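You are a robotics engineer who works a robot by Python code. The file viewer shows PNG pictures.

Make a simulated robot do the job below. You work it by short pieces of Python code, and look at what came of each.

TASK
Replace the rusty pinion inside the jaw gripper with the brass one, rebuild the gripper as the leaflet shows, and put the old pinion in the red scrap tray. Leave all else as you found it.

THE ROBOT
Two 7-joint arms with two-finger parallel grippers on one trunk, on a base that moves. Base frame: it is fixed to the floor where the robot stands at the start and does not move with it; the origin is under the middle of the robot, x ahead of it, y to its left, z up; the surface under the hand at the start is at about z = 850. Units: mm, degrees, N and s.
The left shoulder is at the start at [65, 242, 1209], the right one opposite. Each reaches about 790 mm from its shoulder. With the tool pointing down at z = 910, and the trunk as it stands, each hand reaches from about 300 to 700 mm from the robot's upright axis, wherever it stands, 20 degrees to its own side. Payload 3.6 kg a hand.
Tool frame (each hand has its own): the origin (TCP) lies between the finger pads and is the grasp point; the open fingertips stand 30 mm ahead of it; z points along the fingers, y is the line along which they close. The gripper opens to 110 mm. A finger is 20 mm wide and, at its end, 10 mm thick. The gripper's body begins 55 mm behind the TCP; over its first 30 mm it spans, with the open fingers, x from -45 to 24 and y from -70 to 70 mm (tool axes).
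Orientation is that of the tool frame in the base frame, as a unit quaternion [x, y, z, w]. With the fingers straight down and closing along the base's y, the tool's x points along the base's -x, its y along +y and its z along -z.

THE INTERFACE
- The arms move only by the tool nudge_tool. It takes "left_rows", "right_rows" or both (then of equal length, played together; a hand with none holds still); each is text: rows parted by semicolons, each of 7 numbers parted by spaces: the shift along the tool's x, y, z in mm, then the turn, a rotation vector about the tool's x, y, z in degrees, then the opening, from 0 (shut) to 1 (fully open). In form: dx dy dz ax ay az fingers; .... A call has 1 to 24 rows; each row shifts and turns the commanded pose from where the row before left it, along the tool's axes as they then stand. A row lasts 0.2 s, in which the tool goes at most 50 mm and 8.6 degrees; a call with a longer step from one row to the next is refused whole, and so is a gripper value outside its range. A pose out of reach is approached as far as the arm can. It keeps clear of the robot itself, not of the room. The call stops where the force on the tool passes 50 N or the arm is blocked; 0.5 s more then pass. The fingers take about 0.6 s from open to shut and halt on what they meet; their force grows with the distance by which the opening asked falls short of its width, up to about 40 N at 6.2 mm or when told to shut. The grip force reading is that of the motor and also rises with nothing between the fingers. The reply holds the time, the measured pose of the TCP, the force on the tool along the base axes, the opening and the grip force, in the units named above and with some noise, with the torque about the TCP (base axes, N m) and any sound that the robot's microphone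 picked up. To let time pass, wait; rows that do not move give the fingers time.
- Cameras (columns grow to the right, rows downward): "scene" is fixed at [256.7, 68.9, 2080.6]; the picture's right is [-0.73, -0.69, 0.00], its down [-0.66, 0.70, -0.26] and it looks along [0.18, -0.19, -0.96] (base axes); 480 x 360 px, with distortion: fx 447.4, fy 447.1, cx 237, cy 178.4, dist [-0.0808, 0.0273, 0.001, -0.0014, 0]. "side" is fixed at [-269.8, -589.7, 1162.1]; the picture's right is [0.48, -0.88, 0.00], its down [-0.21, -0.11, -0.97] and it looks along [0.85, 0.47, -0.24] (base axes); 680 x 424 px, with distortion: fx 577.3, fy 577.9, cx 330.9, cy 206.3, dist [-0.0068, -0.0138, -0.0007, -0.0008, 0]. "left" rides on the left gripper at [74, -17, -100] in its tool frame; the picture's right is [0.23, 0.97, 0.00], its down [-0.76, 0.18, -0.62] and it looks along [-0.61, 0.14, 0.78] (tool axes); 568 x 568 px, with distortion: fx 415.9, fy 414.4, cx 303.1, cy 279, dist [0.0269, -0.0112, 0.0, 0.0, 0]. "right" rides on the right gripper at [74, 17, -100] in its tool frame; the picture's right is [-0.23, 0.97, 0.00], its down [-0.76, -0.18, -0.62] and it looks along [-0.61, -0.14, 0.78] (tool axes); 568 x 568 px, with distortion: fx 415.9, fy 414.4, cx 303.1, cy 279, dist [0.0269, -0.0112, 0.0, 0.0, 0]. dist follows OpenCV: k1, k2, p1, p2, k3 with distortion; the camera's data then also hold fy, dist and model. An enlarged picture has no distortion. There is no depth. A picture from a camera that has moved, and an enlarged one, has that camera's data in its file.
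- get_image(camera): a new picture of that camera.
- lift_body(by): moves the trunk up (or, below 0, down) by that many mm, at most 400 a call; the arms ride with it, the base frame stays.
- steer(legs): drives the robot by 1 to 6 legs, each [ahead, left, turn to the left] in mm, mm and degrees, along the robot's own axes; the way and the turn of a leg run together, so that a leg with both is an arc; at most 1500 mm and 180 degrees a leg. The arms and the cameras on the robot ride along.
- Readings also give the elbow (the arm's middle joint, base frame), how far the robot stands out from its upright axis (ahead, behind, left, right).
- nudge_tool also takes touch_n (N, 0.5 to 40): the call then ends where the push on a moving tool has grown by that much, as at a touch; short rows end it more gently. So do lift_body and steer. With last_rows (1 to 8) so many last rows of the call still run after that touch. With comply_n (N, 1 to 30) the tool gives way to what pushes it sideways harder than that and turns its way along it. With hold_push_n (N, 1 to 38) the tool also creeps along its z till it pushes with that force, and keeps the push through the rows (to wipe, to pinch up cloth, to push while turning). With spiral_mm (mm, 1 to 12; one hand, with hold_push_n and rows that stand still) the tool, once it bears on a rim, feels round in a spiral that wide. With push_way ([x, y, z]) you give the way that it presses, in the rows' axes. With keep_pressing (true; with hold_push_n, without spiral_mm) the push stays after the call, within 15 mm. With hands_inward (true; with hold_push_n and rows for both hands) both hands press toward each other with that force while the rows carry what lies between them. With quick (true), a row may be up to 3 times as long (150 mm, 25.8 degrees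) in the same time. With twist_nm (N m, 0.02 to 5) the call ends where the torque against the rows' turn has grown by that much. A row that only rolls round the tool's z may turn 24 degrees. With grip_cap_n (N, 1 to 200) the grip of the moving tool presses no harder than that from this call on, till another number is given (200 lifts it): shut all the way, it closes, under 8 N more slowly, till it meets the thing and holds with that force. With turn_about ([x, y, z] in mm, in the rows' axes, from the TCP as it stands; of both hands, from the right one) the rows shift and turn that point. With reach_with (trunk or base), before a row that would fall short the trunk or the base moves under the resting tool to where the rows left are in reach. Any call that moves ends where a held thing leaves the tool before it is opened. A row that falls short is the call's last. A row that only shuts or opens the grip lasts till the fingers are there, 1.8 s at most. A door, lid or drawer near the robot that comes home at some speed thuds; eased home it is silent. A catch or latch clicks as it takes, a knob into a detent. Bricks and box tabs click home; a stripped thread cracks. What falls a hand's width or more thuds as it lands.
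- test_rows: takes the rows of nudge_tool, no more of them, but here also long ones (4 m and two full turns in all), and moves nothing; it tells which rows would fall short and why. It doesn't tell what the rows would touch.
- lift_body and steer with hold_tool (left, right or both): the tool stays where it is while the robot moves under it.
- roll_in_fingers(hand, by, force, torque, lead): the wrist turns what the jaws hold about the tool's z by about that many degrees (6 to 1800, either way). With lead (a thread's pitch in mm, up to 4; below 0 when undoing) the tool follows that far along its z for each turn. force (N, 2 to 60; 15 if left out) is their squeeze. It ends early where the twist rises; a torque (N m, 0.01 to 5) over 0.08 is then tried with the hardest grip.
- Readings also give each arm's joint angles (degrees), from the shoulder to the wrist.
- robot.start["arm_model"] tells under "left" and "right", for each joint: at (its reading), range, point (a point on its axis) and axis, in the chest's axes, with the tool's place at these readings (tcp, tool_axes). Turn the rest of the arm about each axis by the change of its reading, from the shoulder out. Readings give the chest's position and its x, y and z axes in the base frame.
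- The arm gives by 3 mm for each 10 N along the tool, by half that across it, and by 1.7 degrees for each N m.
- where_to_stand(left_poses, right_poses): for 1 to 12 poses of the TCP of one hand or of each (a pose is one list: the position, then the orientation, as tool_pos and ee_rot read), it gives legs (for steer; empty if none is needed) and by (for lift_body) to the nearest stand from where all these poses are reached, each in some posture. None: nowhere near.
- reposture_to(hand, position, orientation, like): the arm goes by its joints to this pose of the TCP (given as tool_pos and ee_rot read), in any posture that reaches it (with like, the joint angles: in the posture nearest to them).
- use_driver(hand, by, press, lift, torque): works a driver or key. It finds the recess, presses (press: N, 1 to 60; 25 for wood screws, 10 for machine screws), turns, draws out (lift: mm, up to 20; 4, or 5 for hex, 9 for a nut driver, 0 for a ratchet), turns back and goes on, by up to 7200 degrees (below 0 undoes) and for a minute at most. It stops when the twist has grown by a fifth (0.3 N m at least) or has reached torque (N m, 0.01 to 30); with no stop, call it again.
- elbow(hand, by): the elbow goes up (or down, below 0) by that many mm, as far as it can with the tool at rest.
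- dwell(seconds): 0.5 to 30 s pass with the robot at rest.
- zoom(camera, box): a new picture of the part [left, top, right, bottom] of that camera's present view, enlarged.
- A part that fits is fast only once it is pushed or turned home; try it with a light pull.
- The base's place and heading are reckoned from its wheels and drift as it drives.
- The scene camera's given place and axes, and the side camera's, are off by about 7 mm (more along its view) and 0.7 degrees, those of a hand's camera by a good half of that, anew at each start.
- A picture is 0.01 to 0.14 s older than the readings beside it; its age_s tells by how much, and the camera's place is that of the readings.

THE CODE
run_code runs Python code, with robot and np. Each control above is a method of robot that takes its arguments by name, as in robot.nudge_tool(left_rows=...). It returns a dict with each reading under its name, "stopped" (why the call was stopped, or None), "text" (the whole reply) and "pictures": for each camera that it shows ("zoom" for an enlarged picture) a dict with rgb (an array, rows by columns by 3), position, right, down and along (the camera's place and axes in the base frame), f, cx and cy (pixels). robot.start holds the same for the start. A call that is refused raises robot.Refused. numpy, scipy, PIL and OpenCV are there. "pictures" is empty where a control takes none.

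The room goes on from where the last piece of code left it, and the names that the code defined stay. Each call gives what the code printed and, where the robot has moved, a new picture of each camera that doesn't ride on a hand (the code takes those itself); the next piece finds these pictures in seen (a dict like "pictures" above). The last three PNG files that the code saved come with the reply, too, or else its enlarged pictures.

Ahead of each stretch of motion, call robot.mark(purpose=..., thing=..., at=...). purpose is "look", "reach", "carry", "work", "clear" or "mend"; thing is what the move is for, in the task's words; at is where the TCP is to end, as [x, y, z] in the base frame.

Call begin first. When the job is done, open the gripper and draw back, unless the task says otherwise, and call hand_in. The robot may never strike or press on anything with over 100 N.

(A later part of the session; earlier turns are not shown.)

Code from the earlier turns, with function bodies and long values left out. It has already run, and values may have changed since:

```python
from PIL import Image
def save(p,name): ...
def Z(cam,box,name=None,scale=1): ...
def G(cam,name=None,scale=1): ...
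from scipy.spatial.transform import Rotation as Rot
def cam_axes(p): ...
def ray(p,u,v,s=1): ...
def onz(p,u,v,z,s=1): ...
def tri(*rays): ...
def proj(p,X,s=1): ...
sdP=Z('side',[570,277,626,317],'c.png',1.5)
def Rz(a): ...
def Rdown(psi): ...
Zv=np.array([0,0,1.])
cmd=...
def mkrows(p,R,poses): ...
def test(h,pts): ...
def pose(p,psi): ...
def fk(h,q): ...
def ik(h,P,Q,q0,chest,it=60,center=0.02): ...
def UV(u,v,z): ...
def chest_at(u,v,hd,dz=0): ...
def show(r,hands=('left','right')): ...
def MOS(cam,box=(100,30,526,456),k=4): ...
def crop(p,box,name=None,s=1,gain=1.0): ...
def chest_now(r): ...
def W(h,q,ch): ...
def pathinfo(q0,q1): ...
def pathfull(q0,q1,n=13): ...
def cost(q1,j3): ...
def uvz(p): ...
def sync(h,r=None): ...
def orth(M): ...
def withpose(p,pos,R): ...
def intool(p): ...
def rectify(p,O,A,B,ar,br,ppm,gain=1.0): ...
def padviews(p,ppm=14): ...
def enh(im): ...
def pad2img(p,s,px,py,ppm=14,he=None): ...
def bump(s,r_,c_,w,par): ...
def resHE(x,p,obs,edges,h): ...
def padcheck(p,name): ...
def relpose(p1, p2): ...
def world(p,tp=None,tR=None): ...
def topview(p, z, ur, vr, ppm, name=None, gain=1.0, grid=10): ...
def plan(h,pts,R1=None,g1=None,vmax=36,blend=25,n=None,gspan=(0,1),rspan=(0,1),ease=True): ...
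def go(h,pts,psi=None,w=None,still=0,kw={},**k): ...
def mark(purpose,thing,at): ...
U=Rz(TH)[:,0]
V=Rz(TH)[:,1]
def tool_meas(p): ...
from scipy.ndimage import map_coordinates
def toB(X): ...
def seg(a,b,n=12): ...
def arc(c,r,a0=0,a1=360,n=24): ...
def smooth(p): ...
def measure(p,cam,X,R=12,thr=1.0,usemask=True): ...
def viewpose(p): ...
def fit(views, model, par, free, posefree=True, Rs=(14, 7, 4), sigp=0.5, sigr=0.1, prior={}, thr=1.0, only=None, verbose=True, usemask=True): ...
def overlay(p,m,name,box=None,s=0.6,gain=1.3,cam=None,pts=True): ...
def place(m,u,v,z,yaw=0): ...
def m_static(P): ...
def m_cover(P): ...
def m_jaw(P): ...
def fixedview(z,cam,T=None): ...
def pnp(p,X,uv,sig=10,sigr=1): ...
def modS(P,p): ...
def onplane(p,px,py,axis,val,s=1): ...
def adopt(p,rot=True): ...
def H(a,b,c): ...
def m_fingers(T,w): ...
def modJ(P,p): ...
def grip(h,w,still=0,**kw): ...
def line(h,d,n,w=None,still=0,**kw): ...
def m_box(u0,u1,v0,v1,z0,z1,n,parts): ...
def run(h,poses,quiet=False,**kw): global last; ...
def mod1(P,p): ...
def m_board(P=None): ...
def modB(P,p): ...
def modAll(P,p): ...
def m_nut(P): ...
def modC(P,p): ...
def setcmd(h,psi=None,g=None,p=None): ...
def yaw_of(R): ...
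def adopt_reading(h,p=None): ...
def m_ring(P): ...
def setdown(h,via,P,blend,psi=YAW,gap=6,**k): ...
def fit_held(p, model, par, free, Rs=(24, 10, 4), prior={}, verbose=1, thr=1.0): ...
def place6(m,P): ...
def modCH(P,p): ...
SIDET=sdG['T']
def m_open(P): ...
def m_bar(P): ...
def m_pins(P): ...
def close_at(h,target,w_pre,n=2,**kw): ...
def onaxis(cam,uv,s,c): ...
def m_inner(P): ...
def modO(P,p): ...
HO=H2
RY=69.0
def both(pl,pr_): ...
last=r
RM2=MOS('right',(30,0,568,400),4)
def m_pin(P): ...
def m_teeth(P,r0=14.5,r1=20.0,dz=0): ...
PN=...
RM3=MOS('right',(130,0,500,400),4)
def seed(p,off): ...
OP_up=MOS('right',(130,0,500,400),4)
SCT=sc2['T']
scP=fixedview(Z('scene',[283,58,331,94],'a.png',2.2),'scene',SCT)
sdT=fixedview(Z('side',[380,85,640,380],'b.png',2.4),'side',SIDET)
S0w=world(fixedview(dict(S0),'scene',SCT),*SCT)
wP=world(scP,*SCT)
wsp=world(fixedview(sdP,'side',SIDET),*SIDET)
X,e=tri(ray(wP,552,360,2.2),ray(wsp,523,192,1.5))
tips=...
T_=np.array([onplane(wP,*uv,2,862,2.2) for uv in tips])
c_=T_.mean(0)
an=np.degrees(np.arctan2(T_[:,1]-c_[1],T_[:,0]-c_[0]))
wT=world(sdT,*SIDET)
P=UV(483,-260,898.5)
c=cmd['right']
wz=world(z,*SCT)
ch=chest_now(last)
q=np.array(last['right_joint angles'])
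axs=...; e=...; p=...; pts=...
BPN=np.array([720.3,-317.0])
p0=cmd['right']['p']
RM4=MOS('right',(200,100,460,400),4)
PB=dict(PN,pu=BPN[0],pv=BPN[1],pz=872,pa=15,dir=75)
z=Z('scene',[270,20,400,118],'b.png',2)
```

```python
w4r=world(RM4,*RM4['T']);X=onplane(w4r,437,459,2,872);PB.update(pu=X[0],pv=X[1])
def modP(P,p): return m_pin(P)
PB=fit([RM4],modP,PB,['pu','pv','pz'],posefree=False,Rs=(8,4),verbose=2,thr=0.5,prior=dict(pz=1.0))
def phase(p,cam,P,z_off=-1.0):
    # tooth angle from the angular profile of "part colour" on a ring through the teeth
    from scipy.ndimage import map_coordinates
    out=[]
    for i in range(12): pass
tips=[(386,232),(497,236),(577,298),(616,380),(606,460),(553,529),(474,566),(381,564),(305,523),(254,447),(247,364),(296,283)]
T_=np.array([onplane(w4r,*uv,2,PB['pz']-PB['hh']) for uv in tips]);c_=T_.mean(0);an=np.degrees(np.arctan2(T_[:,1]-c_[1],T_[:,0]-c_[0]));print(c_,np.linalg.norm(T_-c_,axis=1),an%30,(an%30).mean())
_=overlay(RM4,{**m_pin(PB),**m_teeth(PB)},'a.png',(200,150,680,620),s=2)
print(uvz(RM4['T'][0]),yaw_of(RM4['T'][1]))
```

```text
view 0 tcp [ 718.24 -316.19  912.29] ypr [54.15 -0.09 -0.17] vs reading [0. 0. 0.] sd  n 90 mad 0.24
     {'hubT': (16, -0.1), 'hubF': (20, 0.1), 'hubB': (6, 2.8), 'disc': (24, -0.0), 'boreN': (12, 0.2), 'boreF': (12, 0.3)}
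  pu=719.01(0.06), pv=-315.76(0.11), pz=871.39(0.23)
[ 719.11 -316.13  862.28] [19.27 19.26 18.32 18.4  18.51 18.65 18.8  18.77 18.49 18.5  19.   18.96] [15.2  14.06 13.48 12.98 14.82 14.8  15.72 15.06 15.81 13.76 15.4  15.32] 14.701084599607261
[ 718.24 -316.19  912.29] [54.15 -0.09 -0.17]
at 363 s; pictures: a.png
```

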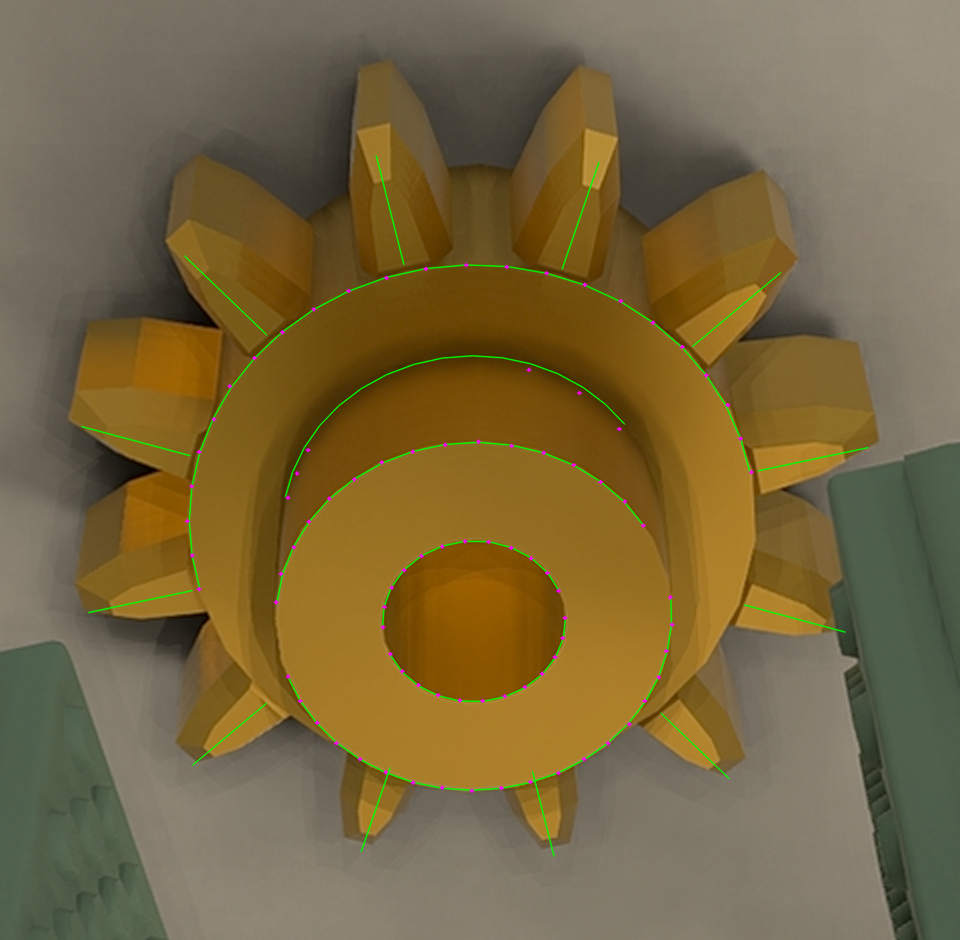

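```python
adopt(RM4,rot=False)
r=close_at('right',UV(PB['pu'],PB['pv'],PB['pz']+23.5),25,n=3)
BP_grip=MOS('right',(200,100,460,400),4);BP_grip['id']=45
def modPH(P,p):
    m=m_pin(dict(P,pu=0,pv=0,pz=0,dir=0));m['hubT']=arc((0,0,0),P['hr'],130,230,12);m['hubF']=arc((0,0,0),P['hr'],-50,50,12);m['disc']=arc((0,0,-P['hh']),P['dr'],145,215,12);m.pop('hubB')
    return place6(m,P)
PH0=dict(PN,ha=0,hb=0,hc=-23.3,hy=0,hp=0,hr_=0)
def place6(m,P):
    R=Rot.from_euler('ZYX',[P['hy'],P['hp'],P.get('hq',0)],degrees=True).as_matrix();return {k:np.asarray(X)@R.T+[P['ha'],P['hb'],P['hc']] for k,X in m.items()}
PHo,q=fit_held(OP_up,modPH,PH0,['ha','hb','hc'],Rs=(16,8,4),prior=dict(hc=0.7),thr=0.5)
PHn,q=fit_held(BP_grip,modPH,PH0,['ha','hb','hc'],Rs=(16,8,4),prior=dict(hc=0.7),thr=0.5)
_=overlay(q,{**modPH(PHn,q),**place6(m_teeth(dict(PN,pu=0,pv=0,pz=0,pa=0)),PHn)},'a.png',(150,200,750,800),s=1.6)
```

```text
t 364.8 stopped: None
right pos [ 559.  -553.7  895.1] uvz [ 720.3 -316.6  895.1] ypr [54.    0.05 -0.1 ] F [0.0, -0.1, 0.3] M [-0.01, -0.03, 0.0] w 17.3 gf 27.7 q [80.4, 25.2, -77.1, 39.9, -134.2, 98.3, 90.2]
  > right joints allow a turn about the tool's z of: [90.0, -260.0]
   meas-cmd (uvz) [ 1.29 -0.84  0.21]
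held: {'ha': 1.01, 'hb': -0.08, 'hc': -23.49} n 59 mad 0.22
held: {'ha': -0.13, 'hb': -0.06, 'hc': -23.49} n 59 mad 0.13
at 365 s; pictures: scene, side, a.png
```

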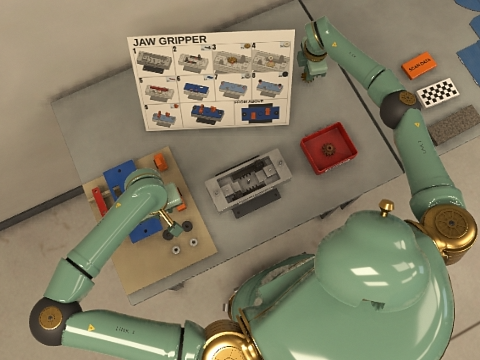

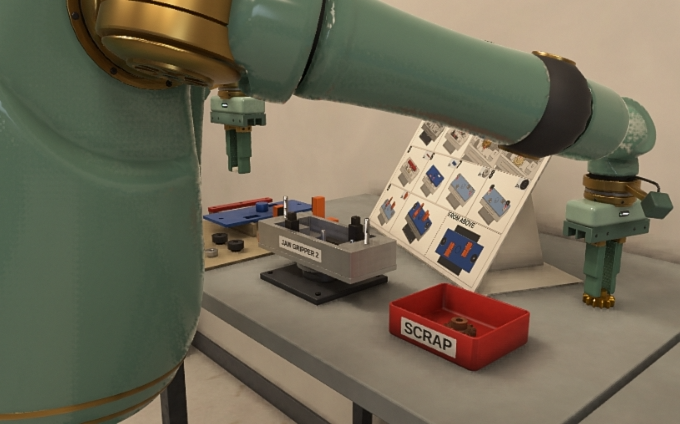

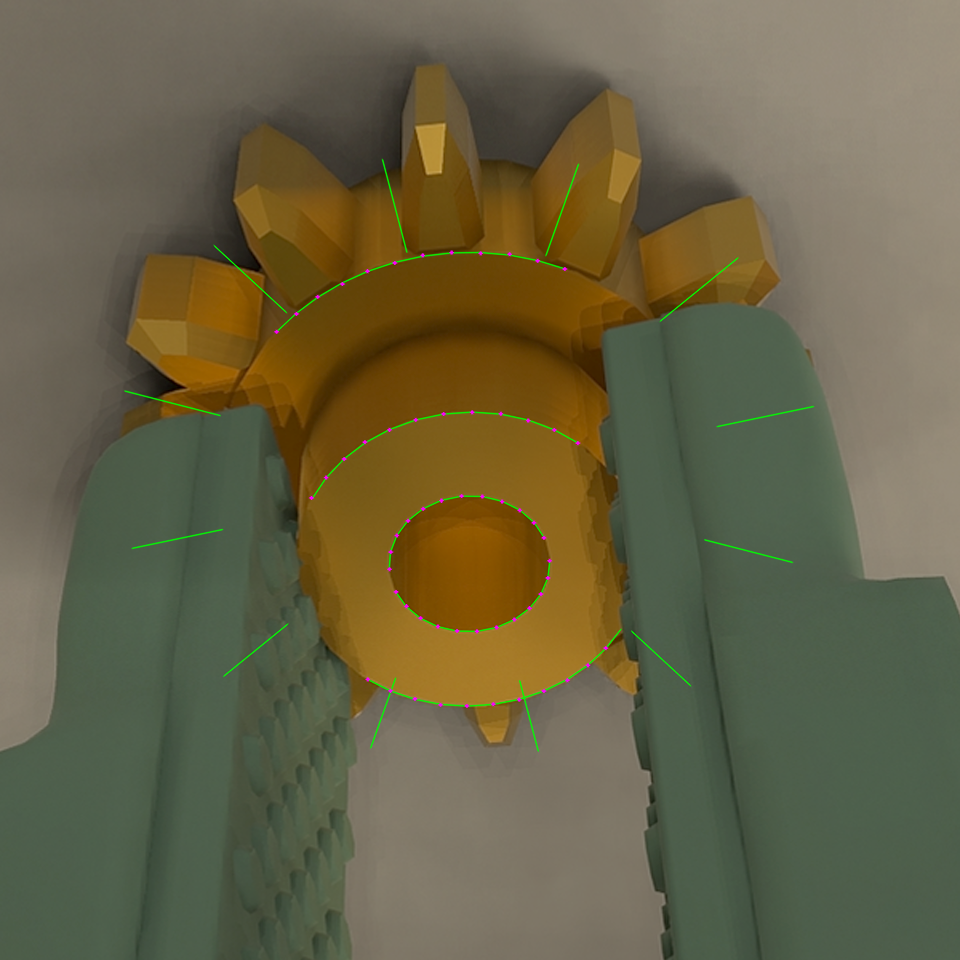

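```python
def tooth_phase(q,P,verbose=True):
    # mirror-symmetry of the lit tooth tops on a ring, in the tool-level frame
    cam=world(q,*q['T']);g=smooth(q);an=np.arange(150,215,0.1);best=[]
    rr=np.arange(16.5,19.1,0.5);X=np.array([[[P['ha']+r_*np.cos(np.radians(a)),P['hb']+r_*np.sin(np.radians(a)),P['hc']-P['hh']] for a in an] for r_ in rr]).reshape(-1,3)
    uv=proj(cam,toB(X));prof=map_coordinates(g.sum(2),[uv[:,1],uv[:,0]],order=1).reshape(len(rr),-1)
    return an,prof
qc=crop(world(q,*q['T']),(150,200,750,800),None,1.6)
for uv in[(433,173),(619,201),(264,236),(495,738)]:
    X=onplane(qc,*uv,2,PHn['hc']-PHn['hh'])-[PHn['ha'],PHn['hb'],0];print(np.hypot(X[0],X[1]).round(2),np.degrees(np.arctan2(X[1],X[0]))%30)
p0=cmd['right']['p']
mark('carry','brass pinion onto the shaft',UV(HO['u'],HO['v'],941))
r=line('right',Zv*25,3)
BP_up=MOS('right',(200,100,460,400),4);BP_up['id']=46
PHn,q=fit_held(BP_up,modPH,PH0,['ha','hb','hc'],Rs=(16,8,4),prior=dict(hc=0.7),thr=0.5)
_=overlay(q,{**modPH(PHn,q),**place6(m_teeth(dict(PN,pu=0,pv=0,pz=0,pa=-8)),PHn)},'a.png',(150,200,750,800),s=1.6)
```

```text
18.75 22.544331990241744
18.81 21.524296957896155
18.66 22.774508686617736
18.57 22.695208098644382
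t 365.9 stopped: None
right pos [ 560.  -553.4  920.9] uvz [ 721.13 -315.96  920.9 ] ypr [54.    0.05 -0.1 ] F [0.4, 0.1, -1.4] M [-0.01, 0.01, 0.0] w 17.3 gf 27.3 q [82.8, 26.9, -78.0, 43.3, -134.3, 101.5, 90.5]
  > right joints allow a turn about the tool's z of: [90.0, -270.0]
   meas-cmd (uvz) [ 2.11 -0.2   1.01]
held: {'ha': -0.11, 'hb': -0.07, 'hc': -23.52} n 59 mad 0.13
at 366 s; pictures: scene, side, a.png
```

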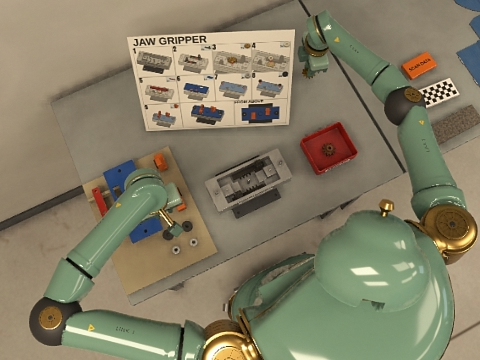

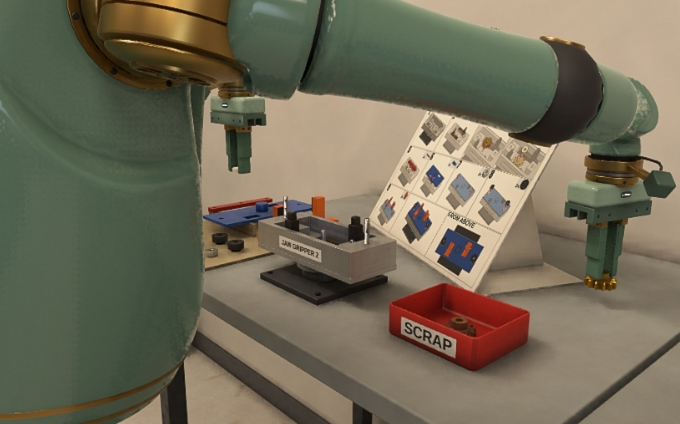

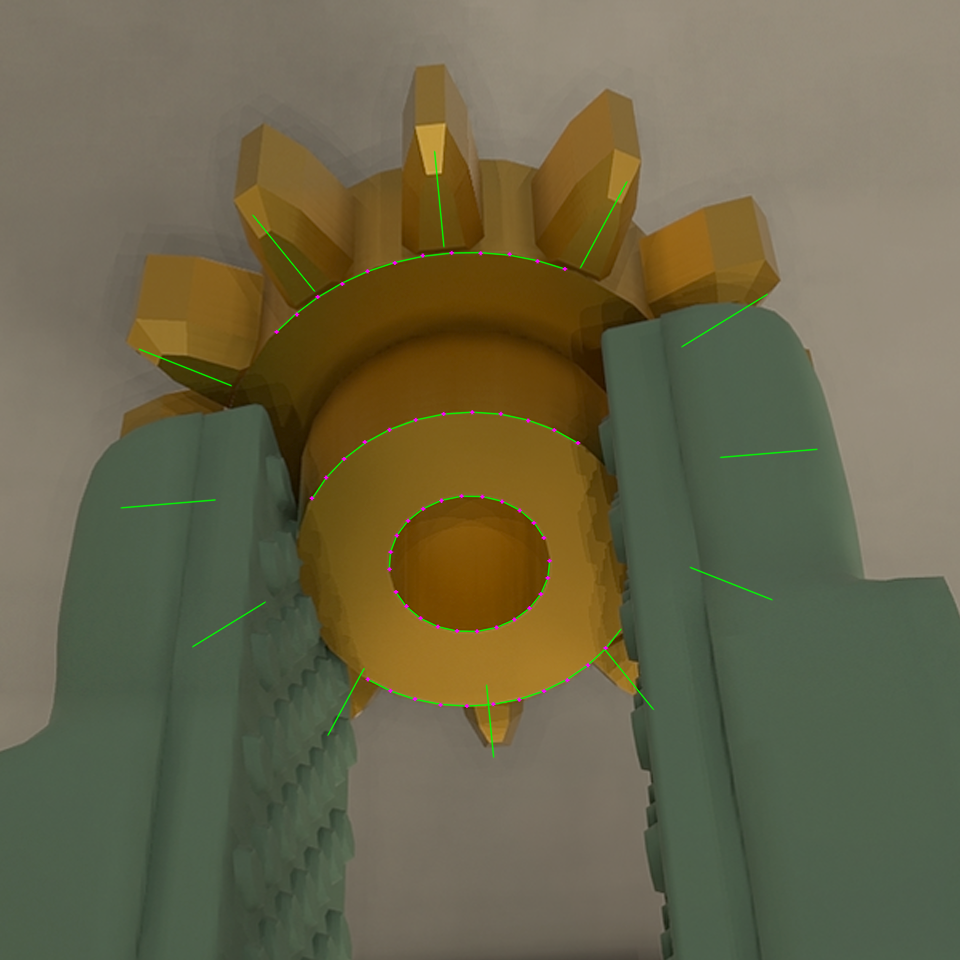

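```python
LB=np.array([602.4,-195.2,858]);LE=np.array([742.4,-252.9,1118.4])-LB;LW=np.array([0.381,0.9245,0])*425
def leafdist(poses):
    pts=np.array([(x,y,z) for x in(-25,25) for y in(-70,70) for z in(-55,-100)]+[(-46,y,z) for y in(-20,20) for z in(-55,-110)]+[(0,0,45),(95,17,-110)]);best=1e9
    for p,R,g in poses:
        for X,rad in[(uvz(p+pts@R.T),0),(uvz(p+Zv*190)[None],48)]:
            d=X-LB;s=np.clip(d@LE/(LE@LE),0,1);t=np.clip(d@LW/(LW@LW),0,1)
            best=min(best,np.linalg.norm(d-np.outer(s,LE)-np.outer(t,LW),axis=1).min()-rad)
    return best
adopt_reading('right',BP_up)
HOV=UV(HO['u']-0.3,HO['v'],982)
poses=plan('right',[UV(690,-335,990),UV(520,-240,1032),HOV+Zv*50,HOV],Rdown(76.5),None,blend=[30,80,26],rspan=(0.35,0.85))
print(len(poses),leafdist(poses));assert leafdist(poses)>15
print(robot.test_rows(right_rows=mkrows(cmd['right']['p'],cmd['right']['R'],poses))['text'])
r=run('right',poses)
RM5=MOS('right',(100,0,530,400),4);RM5['id']=47;RM5['use']=['oF','oN','pF','pN','tR','tL','pL'];seed(RM5,UV(0.8,-0.3,0.8))
fit([RM5],modO,HO,[],Rs=(20,8,4),sigp=1.5,sigr=0.2,verbose=2)
_=overlay(RM5,{**modO(HO,RM5),**m_teeth(dict(PN,pa=0))},'a.png',s=0.65);z=Z('side',[295,200,355,240],'b.png',1.5)
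```

```text
23 19.50657128199468
every row is in reach
t 370.8 stopped: None
right pos [ 453.8 -175.2  981.9] uvz [486.44  -0.94 981.9 ] ypr [76.6  -0.07  0.09] F [-0.3, -0.2, -1.0] M [-0.04, 0.0, 0.02] w 17.3 gf 28.1 q [84.1, 11.2, -83.1, 101.0, -142.1, 118.9, 131.8]
  > right joints allow a turn about the tool's z of: [50.0, -320.0]
   meas-cmd (uvz) [-0.97 -0.24 -0.1 ]
view 0 tcp [487.3   -0.84 982.41] ypr [76.52 -0.05  0.14] vs reading [ 0.97 -0.14  0.29] sd [0.14 0.08 0.06] n 144 mad 0.83
     {'oF': (27, 0.7), 'oN': (32, -0.9), 'pF': (21, -0.2), 'pN': (28, 0.9), 'tR': (13, -0.1), 'tL': (15, 0.5), 'pL': (8, 0.6)}
at 371 s; pictures: scene, side, a.png, b.png
```

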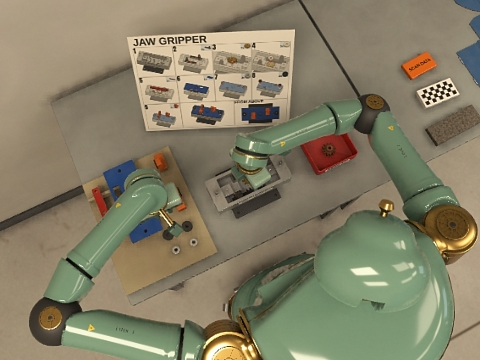

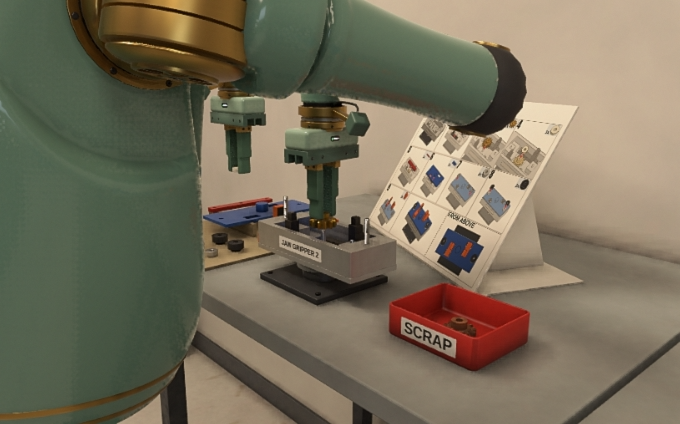

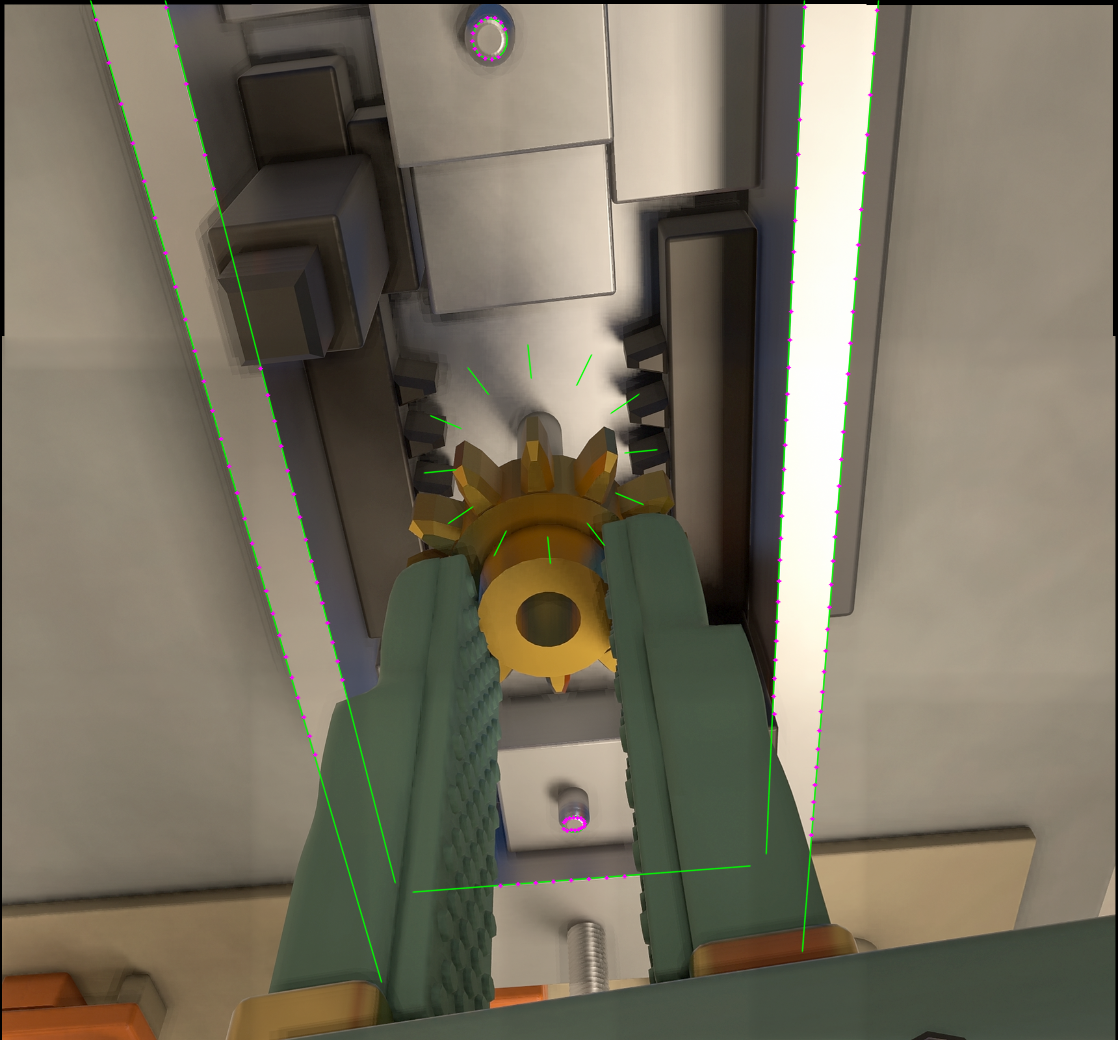

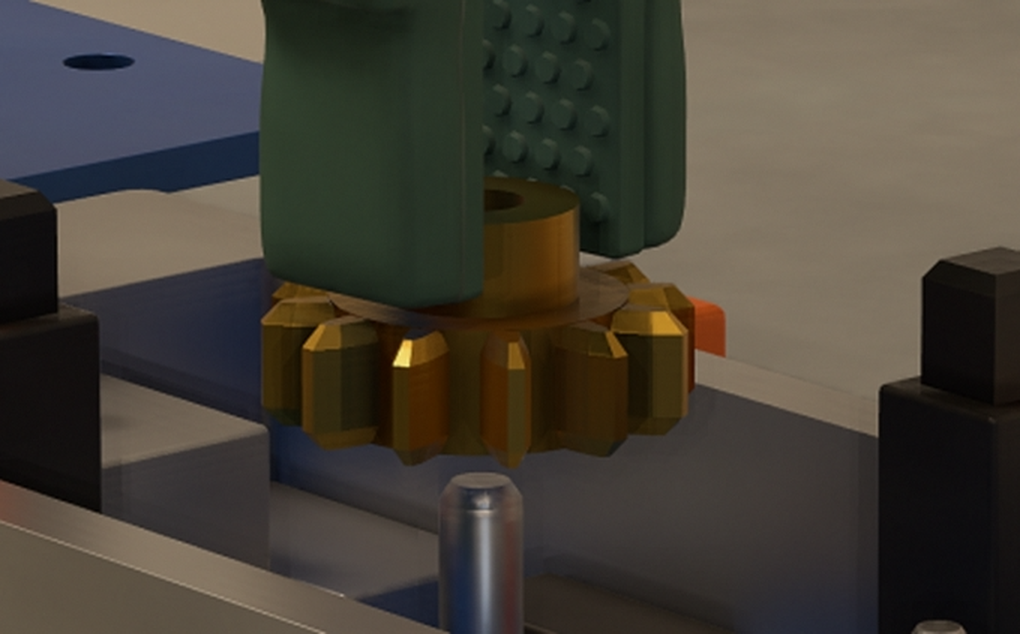

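```python
ims=[topview(world(p,*p['T']),906.5,(450,526),(-45,25),7,None,1.5) for p in(RM2,RM5)]
Image.fromarray(np.hstack(ims)).save('a.png')
```

```text
at 371 s; pictures: a.png
```

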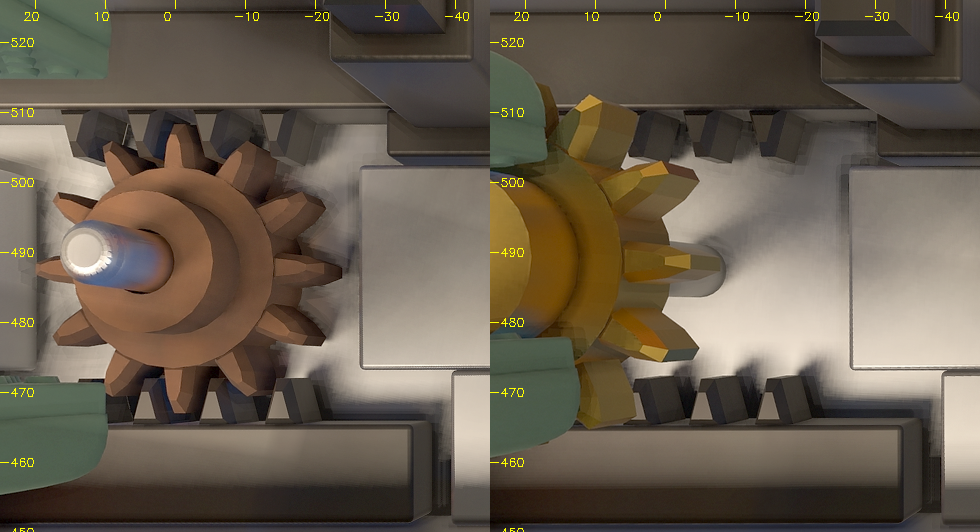

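```python
adopt(RM5,rot=False)
c=cmd['right'];p=UV(HO['u']+0.05,HO['v']+0.1,0)
zs=list(np.linspace(980,950,8))+[947,944.5,942.5,941,939.5,938]
r=run('right',[(p+Zv*z_,c['R'],0) for z_ in zs],touch_n=6)
RM6=MOS('right',(130,0,500,400),4);RM6['id']=48;RM6['use']=RM3['use'];seed(RM6,UV(0.8,-0.3,0.8))
fit([RM6],modO,HO,[],Rs=(20,8,4),sigp=1.5,sigr=0.2)
PH2,q=fit_held(RM6,modPH,PH0,['ha','hb','hc'],Rs=(16,8,4),prior=dict(hc=0.7),thr=0.5)
_=overlay(RM6,{**m_pin(PN),**m_teeth(dict(PN,pa=0)),**modO(HO,RM6)},'a.png',(350,450,1150,1200),s=1.3)
```

```text
t 374.5 stopped: stopped in row 14 (right hand): the force on the tool changed by as much as was asked; the commanded pose now lies on the row's line, as far along as the tool got
right pos [ 456.1 -175.6  940.4] uvz [488.74  -0.49 940.4 ] ypr [76.6  -0.07  0.09] F [0.3, -0.8, -1.3] M [0.0, 0.03, 0.02] w 17.3 gf 27.7 q [79.7, 11.1, -85.4, 99.0, -144.7, 114.7, 132.4]
  > right joints allow a turn about the tool's z of: [50.0, -320.0]
  > stopped in row 14 (right hand): the force on the tool changed by as much as was asked; the commanded pose now lies on the row's line, as far along as the tool got
   meas-cmd (uvz) [0.97 0.11 0.  ]
view 0 tcp [488.17  -0.28 941.07] ypr [76.53 -0.23  0.26] vs reading [ 0.01 -0.2   0.99] sd [0.05 0.04 0.04] n 121 mad 0.96
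held: {'ha': -0.12, 'hb': -0.02, 'hc': -23.39} n 53 mad 0.39
at 374 s; pictures: scene, side, a.png
```

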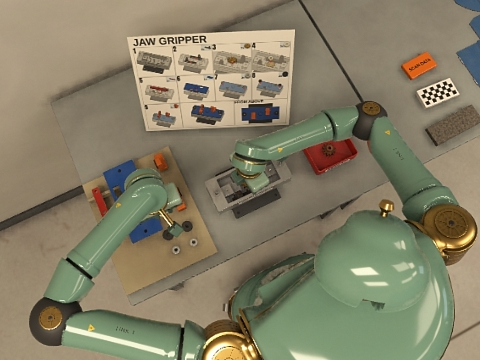

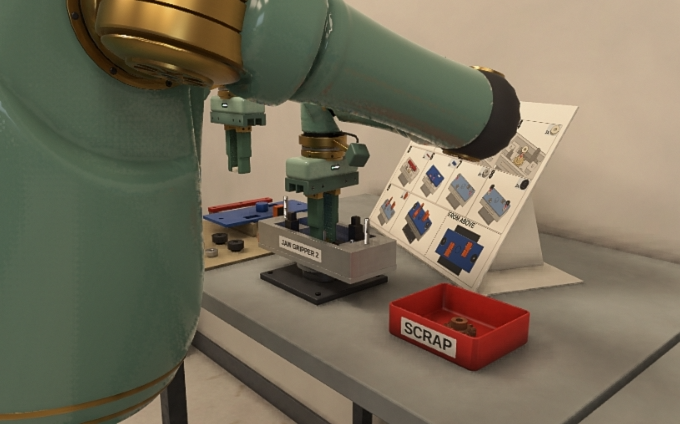

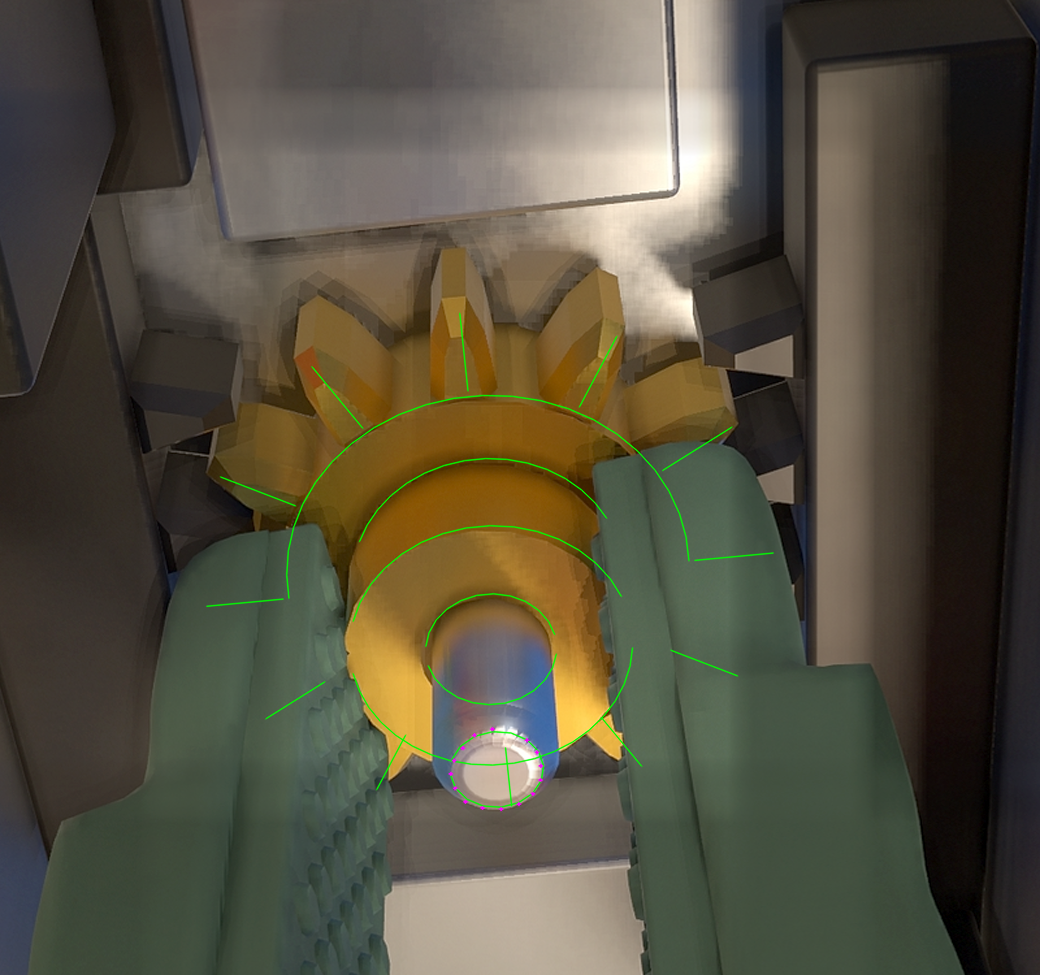

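```python
mark('clear','brass pinion',UV(380,-380,1130))
r=grip('right',27)
cmd['right']['p']=UV(488,-0.4,940.8);p0=cmd['right']['p']
pr_=plan('right',[p0+Zv*95,UV(440,-220,1090),UV(380,-380,1130)],Rdown(60),1.0,blend=[35,100],n=18,rspan=(0.3,1),gspan=(0.3,0.9));pr_+=[pr_[-1]]*6
HOV=UV(HO['u'],HO['v'],965.5)
pl=plan('left',[HOV+Zv*54,HOV],None,None,blend=24,n=13);pl=[(cmd['left']['p'],cmd['left']['R'],0)]*11+pl
print(robot.test_rows(**both(pl,pr_))['text'])
print(min(np.linalg.norm((a[0]-b[0])[:2]) for a,b in zip(pl,pr_)))
mark('carry','washer onto the shaft (right hand draws back)',UV(HO['u'],HO['v'],946))
r=robot.nudge_tool(**both(pl,pr_));last=r;show(r)
cmd['left']['p'],cmd['left']['R'],cmd['left']['g']=pl[-1];cmd['right']['p'],cmd['right']['R'],cmd['right']['g']=pr_[-1]
M22=MOS('left',(30,0,568,400),4);M22['id']=50;M22['use']=['oF','pF','pN','pL','pR','tL','tR','labT','labB','labL','labR','kRF','kLF'];seed(M22,Zv*1)
fit([M22],modO,HO,[],Rs=(20,8,4),thr=0.6,verbose=2)
def modWH(P,p):
    return place6({'F':arc((0,0,0),P['r'],-50,50,14),'B':arc((0,0,-P['h']),P['r'],130,230,14),'hN':arc((0,0,0),P['br'],130,230,8)},P)
WH0=dict(r=11.92,h=6.05,br=4.5,ha=0,hb=0,hc=-22.1,hy=0,hp=0)
WH,q=fit_held(M22,modWH,WH0,['ha','hb','br'],Rs=(16,8,4),thr=0.5)
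_=overlay(M22,{**modO(HO,M22),**m_pin(dict(PN,dir=0)),**m_teeth(dict(PN,pa=0))},'a.png',s=0.6)
```

```text
t 375.1 stopped: None
right pos [ 455.9 -175.6  940.5] uvz [488.55  -0.56 940.5 ] ypr [76.6  -0.14  0.18] F [0.5, 0.7, 0.0] M [0.0, 0.01, 0.01] w 27.5 gf 0.0 q [79.7, 11.1, -85.4, 99.1, -144.7, 114.8, 132.4]
  > right joints allow a turn about the tool's z of: [50.0, -320.0]
   meas-cmd (uvz) [0.78 0.04 0.1 ]
every row is in reach
235.40849602340188
t 380.3 stopped: None
left pos [ 452.6 -173.5  962.3] uvz [484.72   0.22 962.3 ] ypr [-21.2    0.02   0.11] F [0.2, -0.8, 0.4] M [0.02, 0.01, 0.0] w 23.3 gf 18.1 q [104.1, 13.6, -108.5, 104.7, 117.4, -85.5, 113.0]
right pos [ 217.3 -492.3 1128.5] uvz [ 379.29 -381.73 1128.5 ] ypr [60.16  0.06 -0.1 ] F [-0.6, 0.7, -0.2] M [0.02, 0.0, 0.0] w 110.0 gf 0.0 q [98.7, 89.8, -65.8, 136.2, -122.8, 137.2, 97.6]
  > left joints allow a turn about the tool's z of: [320.0, -100.0]
  > right joints allow a turn about the tool's z of: [70.0, -270.0]
view 0 tcp [484.98   0.42 962.61] ypr [-21.07  -0.17   0.01] vs reading [-0.14 -0.24  0.35] sd [0.03 0.05 0.03] n 241 mad 0.35
     {'oF': (29, 0.2), 'pF': (21, 0.1), 'pN': (40, -0.5), 'pL': (20, 0.1), 'pR': (20, -0.2), 'tL': (15, -0.0), 'tR': (16, -0.2), 'labT': (24, 0.7), 'labB': (24, -0.4), 'labL': (6, 1.2), 'labR': (6, -0.9), 'kRF': (10, 0.2), 'kLF': (10, 0.1)}
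held: {'ha': 0.21, 'hb': 0.01, 'br': 4.4} n 36 mad 0.46
at 380 s; pictures: scene, side, a.png
```

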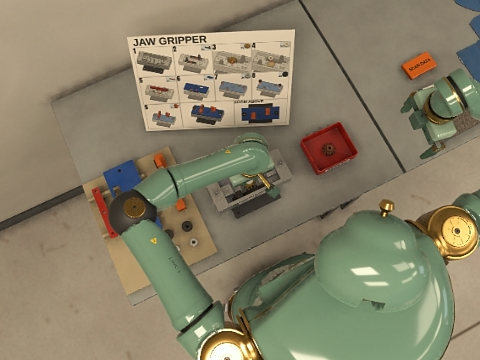

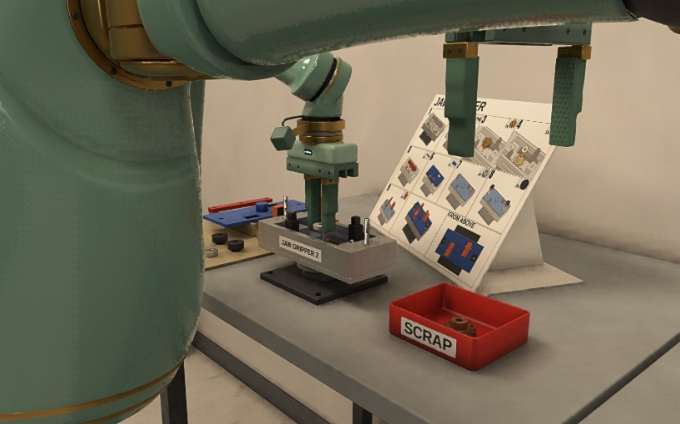

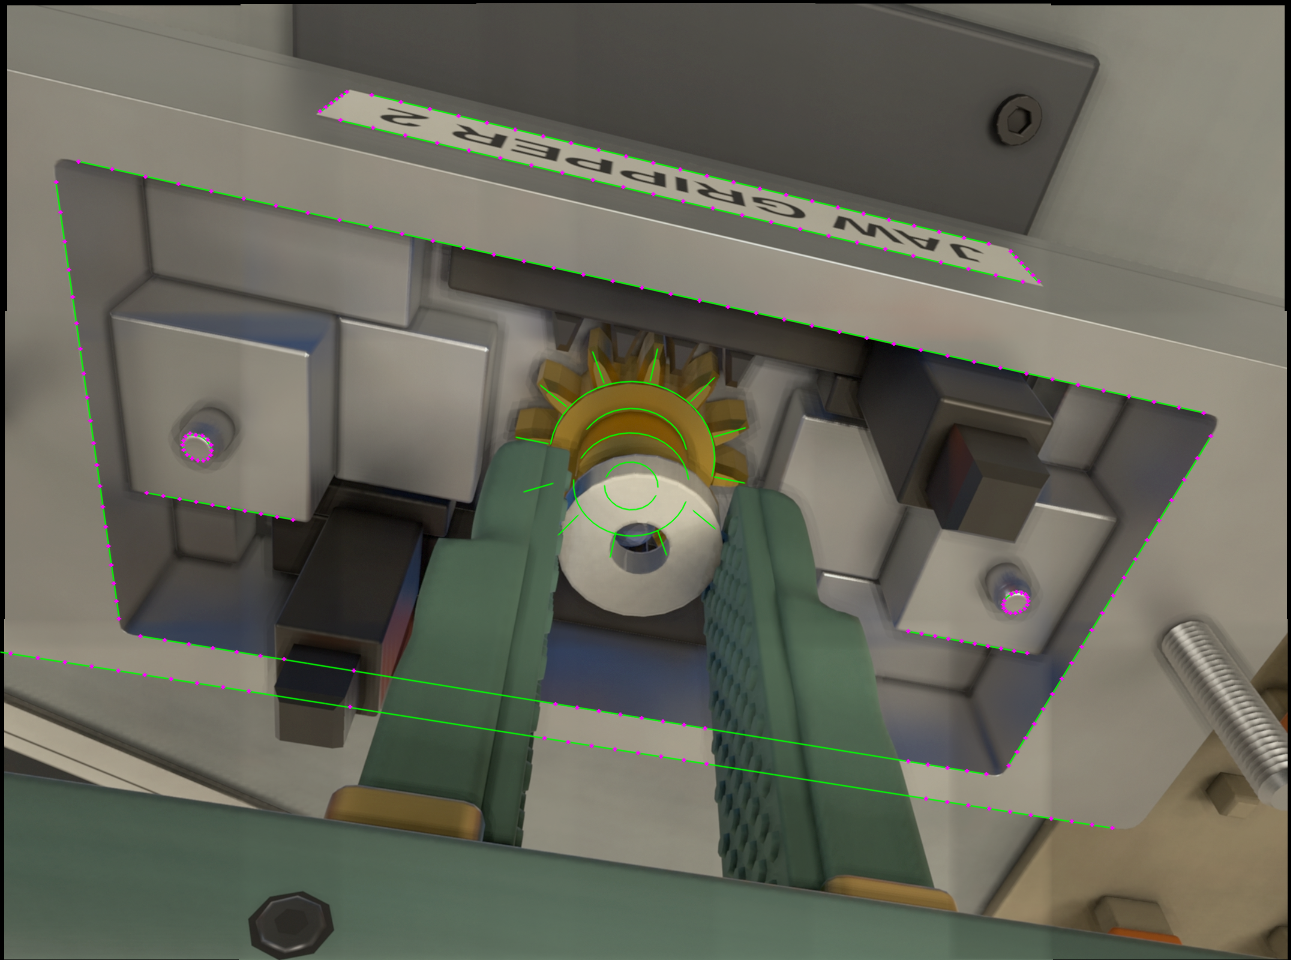

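```python
def locO(h,use,box=(30,0,568,400),off=Zv*1,name=None,k=4,**kw):
    p=MOS(h,box,k);p['id']=99;p['use']=use;seed(p,off);fit([p],modO,HO,[],Rs=(20,8,4),thr=0.6,**kw)
    if name: overlay(p,modO(HO,p),name,s=0.6*4/k)
    return p
r=robot.dwell(seconds=1.0);last=r;show(r,('left',))
M23=locO('left',M22['use'],name='a.png',k=3)
```

```text
t 381.3 stopped: None
left pos [ 452.7 -173.4  962.7] uvz [484.77   0.35 962.7 ] ypr [-21.2    0.02   0.11] F [-0.8, -0.4, -0.1] M [0.0, 0.04, 0.02] w 23.3 gf 18.1 q [104.2, 13.6, -108.5, 104.7, 117.4, -85.5, 113.0]
view 0 tcp [484.98   0.64 962.96] ypr [-21.06  -0.16   0.01] vs reading [-0.19 -0.15  0.3 ] sd [0.04 0.06 0.04] n 242 mad 0.27
at 381 s; pictures: scene, side, a.png
```

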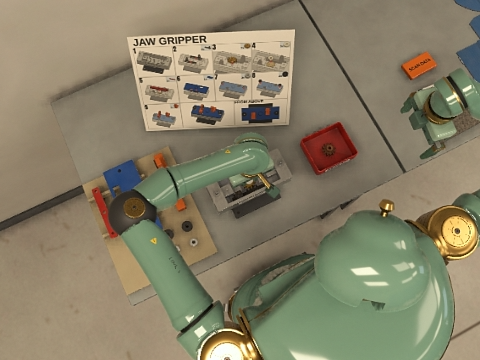

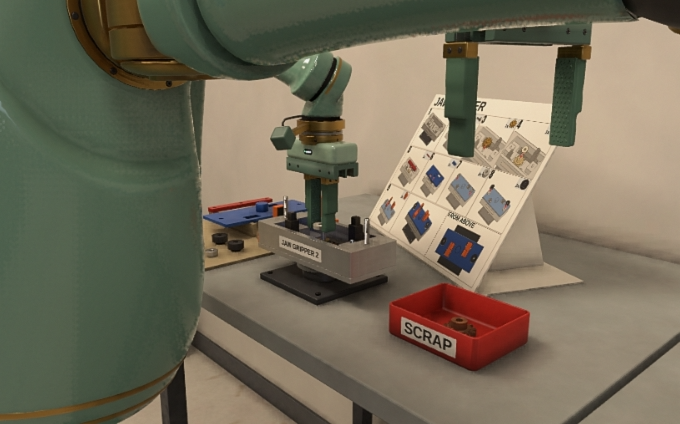

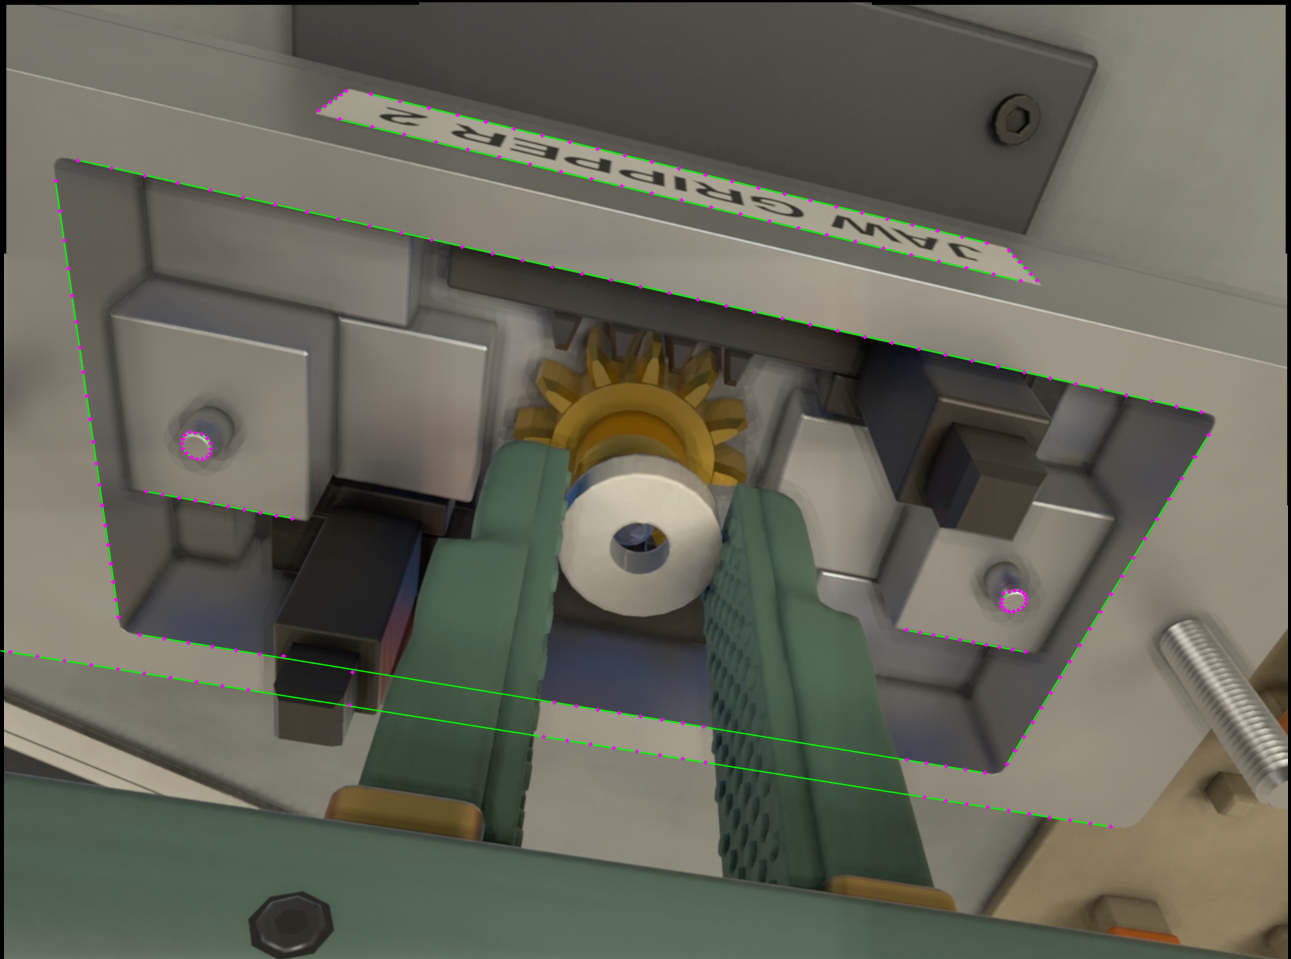

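```python
adopt(M23,rot=False)
r=go('left',[UV(HO['u']-WH['ha'],HO['v'],962.3)],n=2)
M24=locO('left',M22['use'],k=3);crop(M24,(650,450,1000,800),'a.png',2)
```

```text
t 382.0 stopped: None
left pos [ 456.7 -176.6  962.3] uvz [489.65  -1.2  962.3 ] ypr [-20.98   0.25   0.07] F [-0.5, 0.2, -0.7] M [-0.01, 0.0, 0.01] w 23.3 gf 17.5 q [104.1, 13.3, -108.4, 103.7, 117.8, -85.7, 112.4]
  > left joints allow a turn about the tool's z of: [320.0, -100.0]
   meas-cmd (uvz) [ 2.15 -0.51  0.  ]
view 0 tcp [488.36  -0.89 963.15] ypr [-21.02  -0.1    0.03] vs reading [-0.16  0.04  0.73] sd [0.04 0.06 0.04] n 244 mad 0.28
at 382 s; pictures: scene, side, a.png
```

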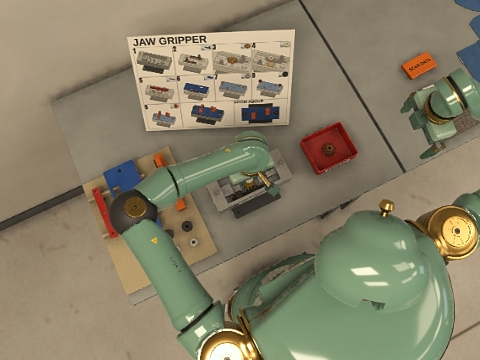

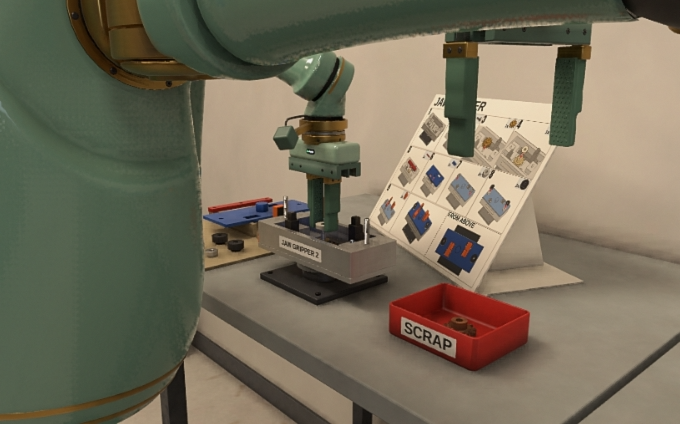

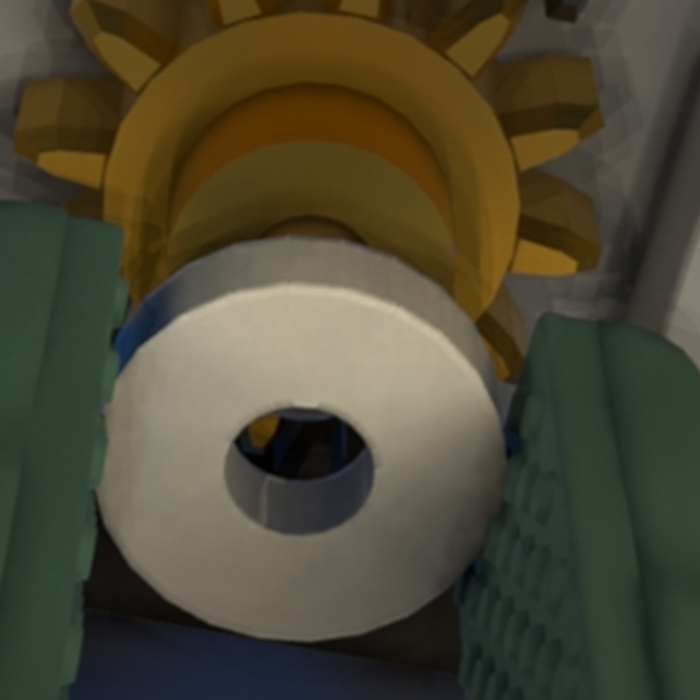

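```python
adopt(M24,rot=False)
c=cmd['left'];p=UV(HO['u']-0.05,HO['v'],0)
zs=[961.5,959.5,957,954,951,948.5,946.5,945,943.5,942]
r=run('left',[(p+Zv*z_,c['R'],0) for z_ in zs],touch_n=5)
M25=locO('left',M22['use']+['tC'],k=3,name='a.png')
WH2,q=fit_held(M25,modWH,WH0,['ha','hb','hc'],Rs=(16,8,4),thr=0.5,prior=dict(hc=1))
```

```text
t 384.6 stopped: stopped in row 10 (left hand): the force on the tool changed by as much as was asked; the commanded pose now lies on the row's line, as far along as the tool got
left pos [ 455.4 -174.9  945. ] uvz [487.83  -0.08 945.  ] ypr [-21.09   0.13   0.09] F [0.2, 1.4, 1.0] M [0.04, 0.03, 0.03] w 23.3 gf 17.5 q [101.9, 12.9, -109.4, 102.9, 115.1, -84.4, 112.2]
  > left joints allow a turn about the tool's z of: [310.0, -90.0]
  > stopped in row 10 (left hand): the force on the tool changed by as much as was asked; the commanded pose now lies on the row's line, as far along as the tool got
   meas-cmd (uvz) [0.16 0.62 0.  ]
view 0 tcp [488.22  -0.98 945.17] ypr [-21.06  -0.12   0.04] vs reading [ 0.67 -0.66 -0.3 ] sd [0.02 0.04 0.03] n 250 mad 0.31
held: {'ha': -0.24, 'hb': -0.08, 'hc': -21.4} n 36 mad 0.20
at 385 s; pictures: scene, side, a.png
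```

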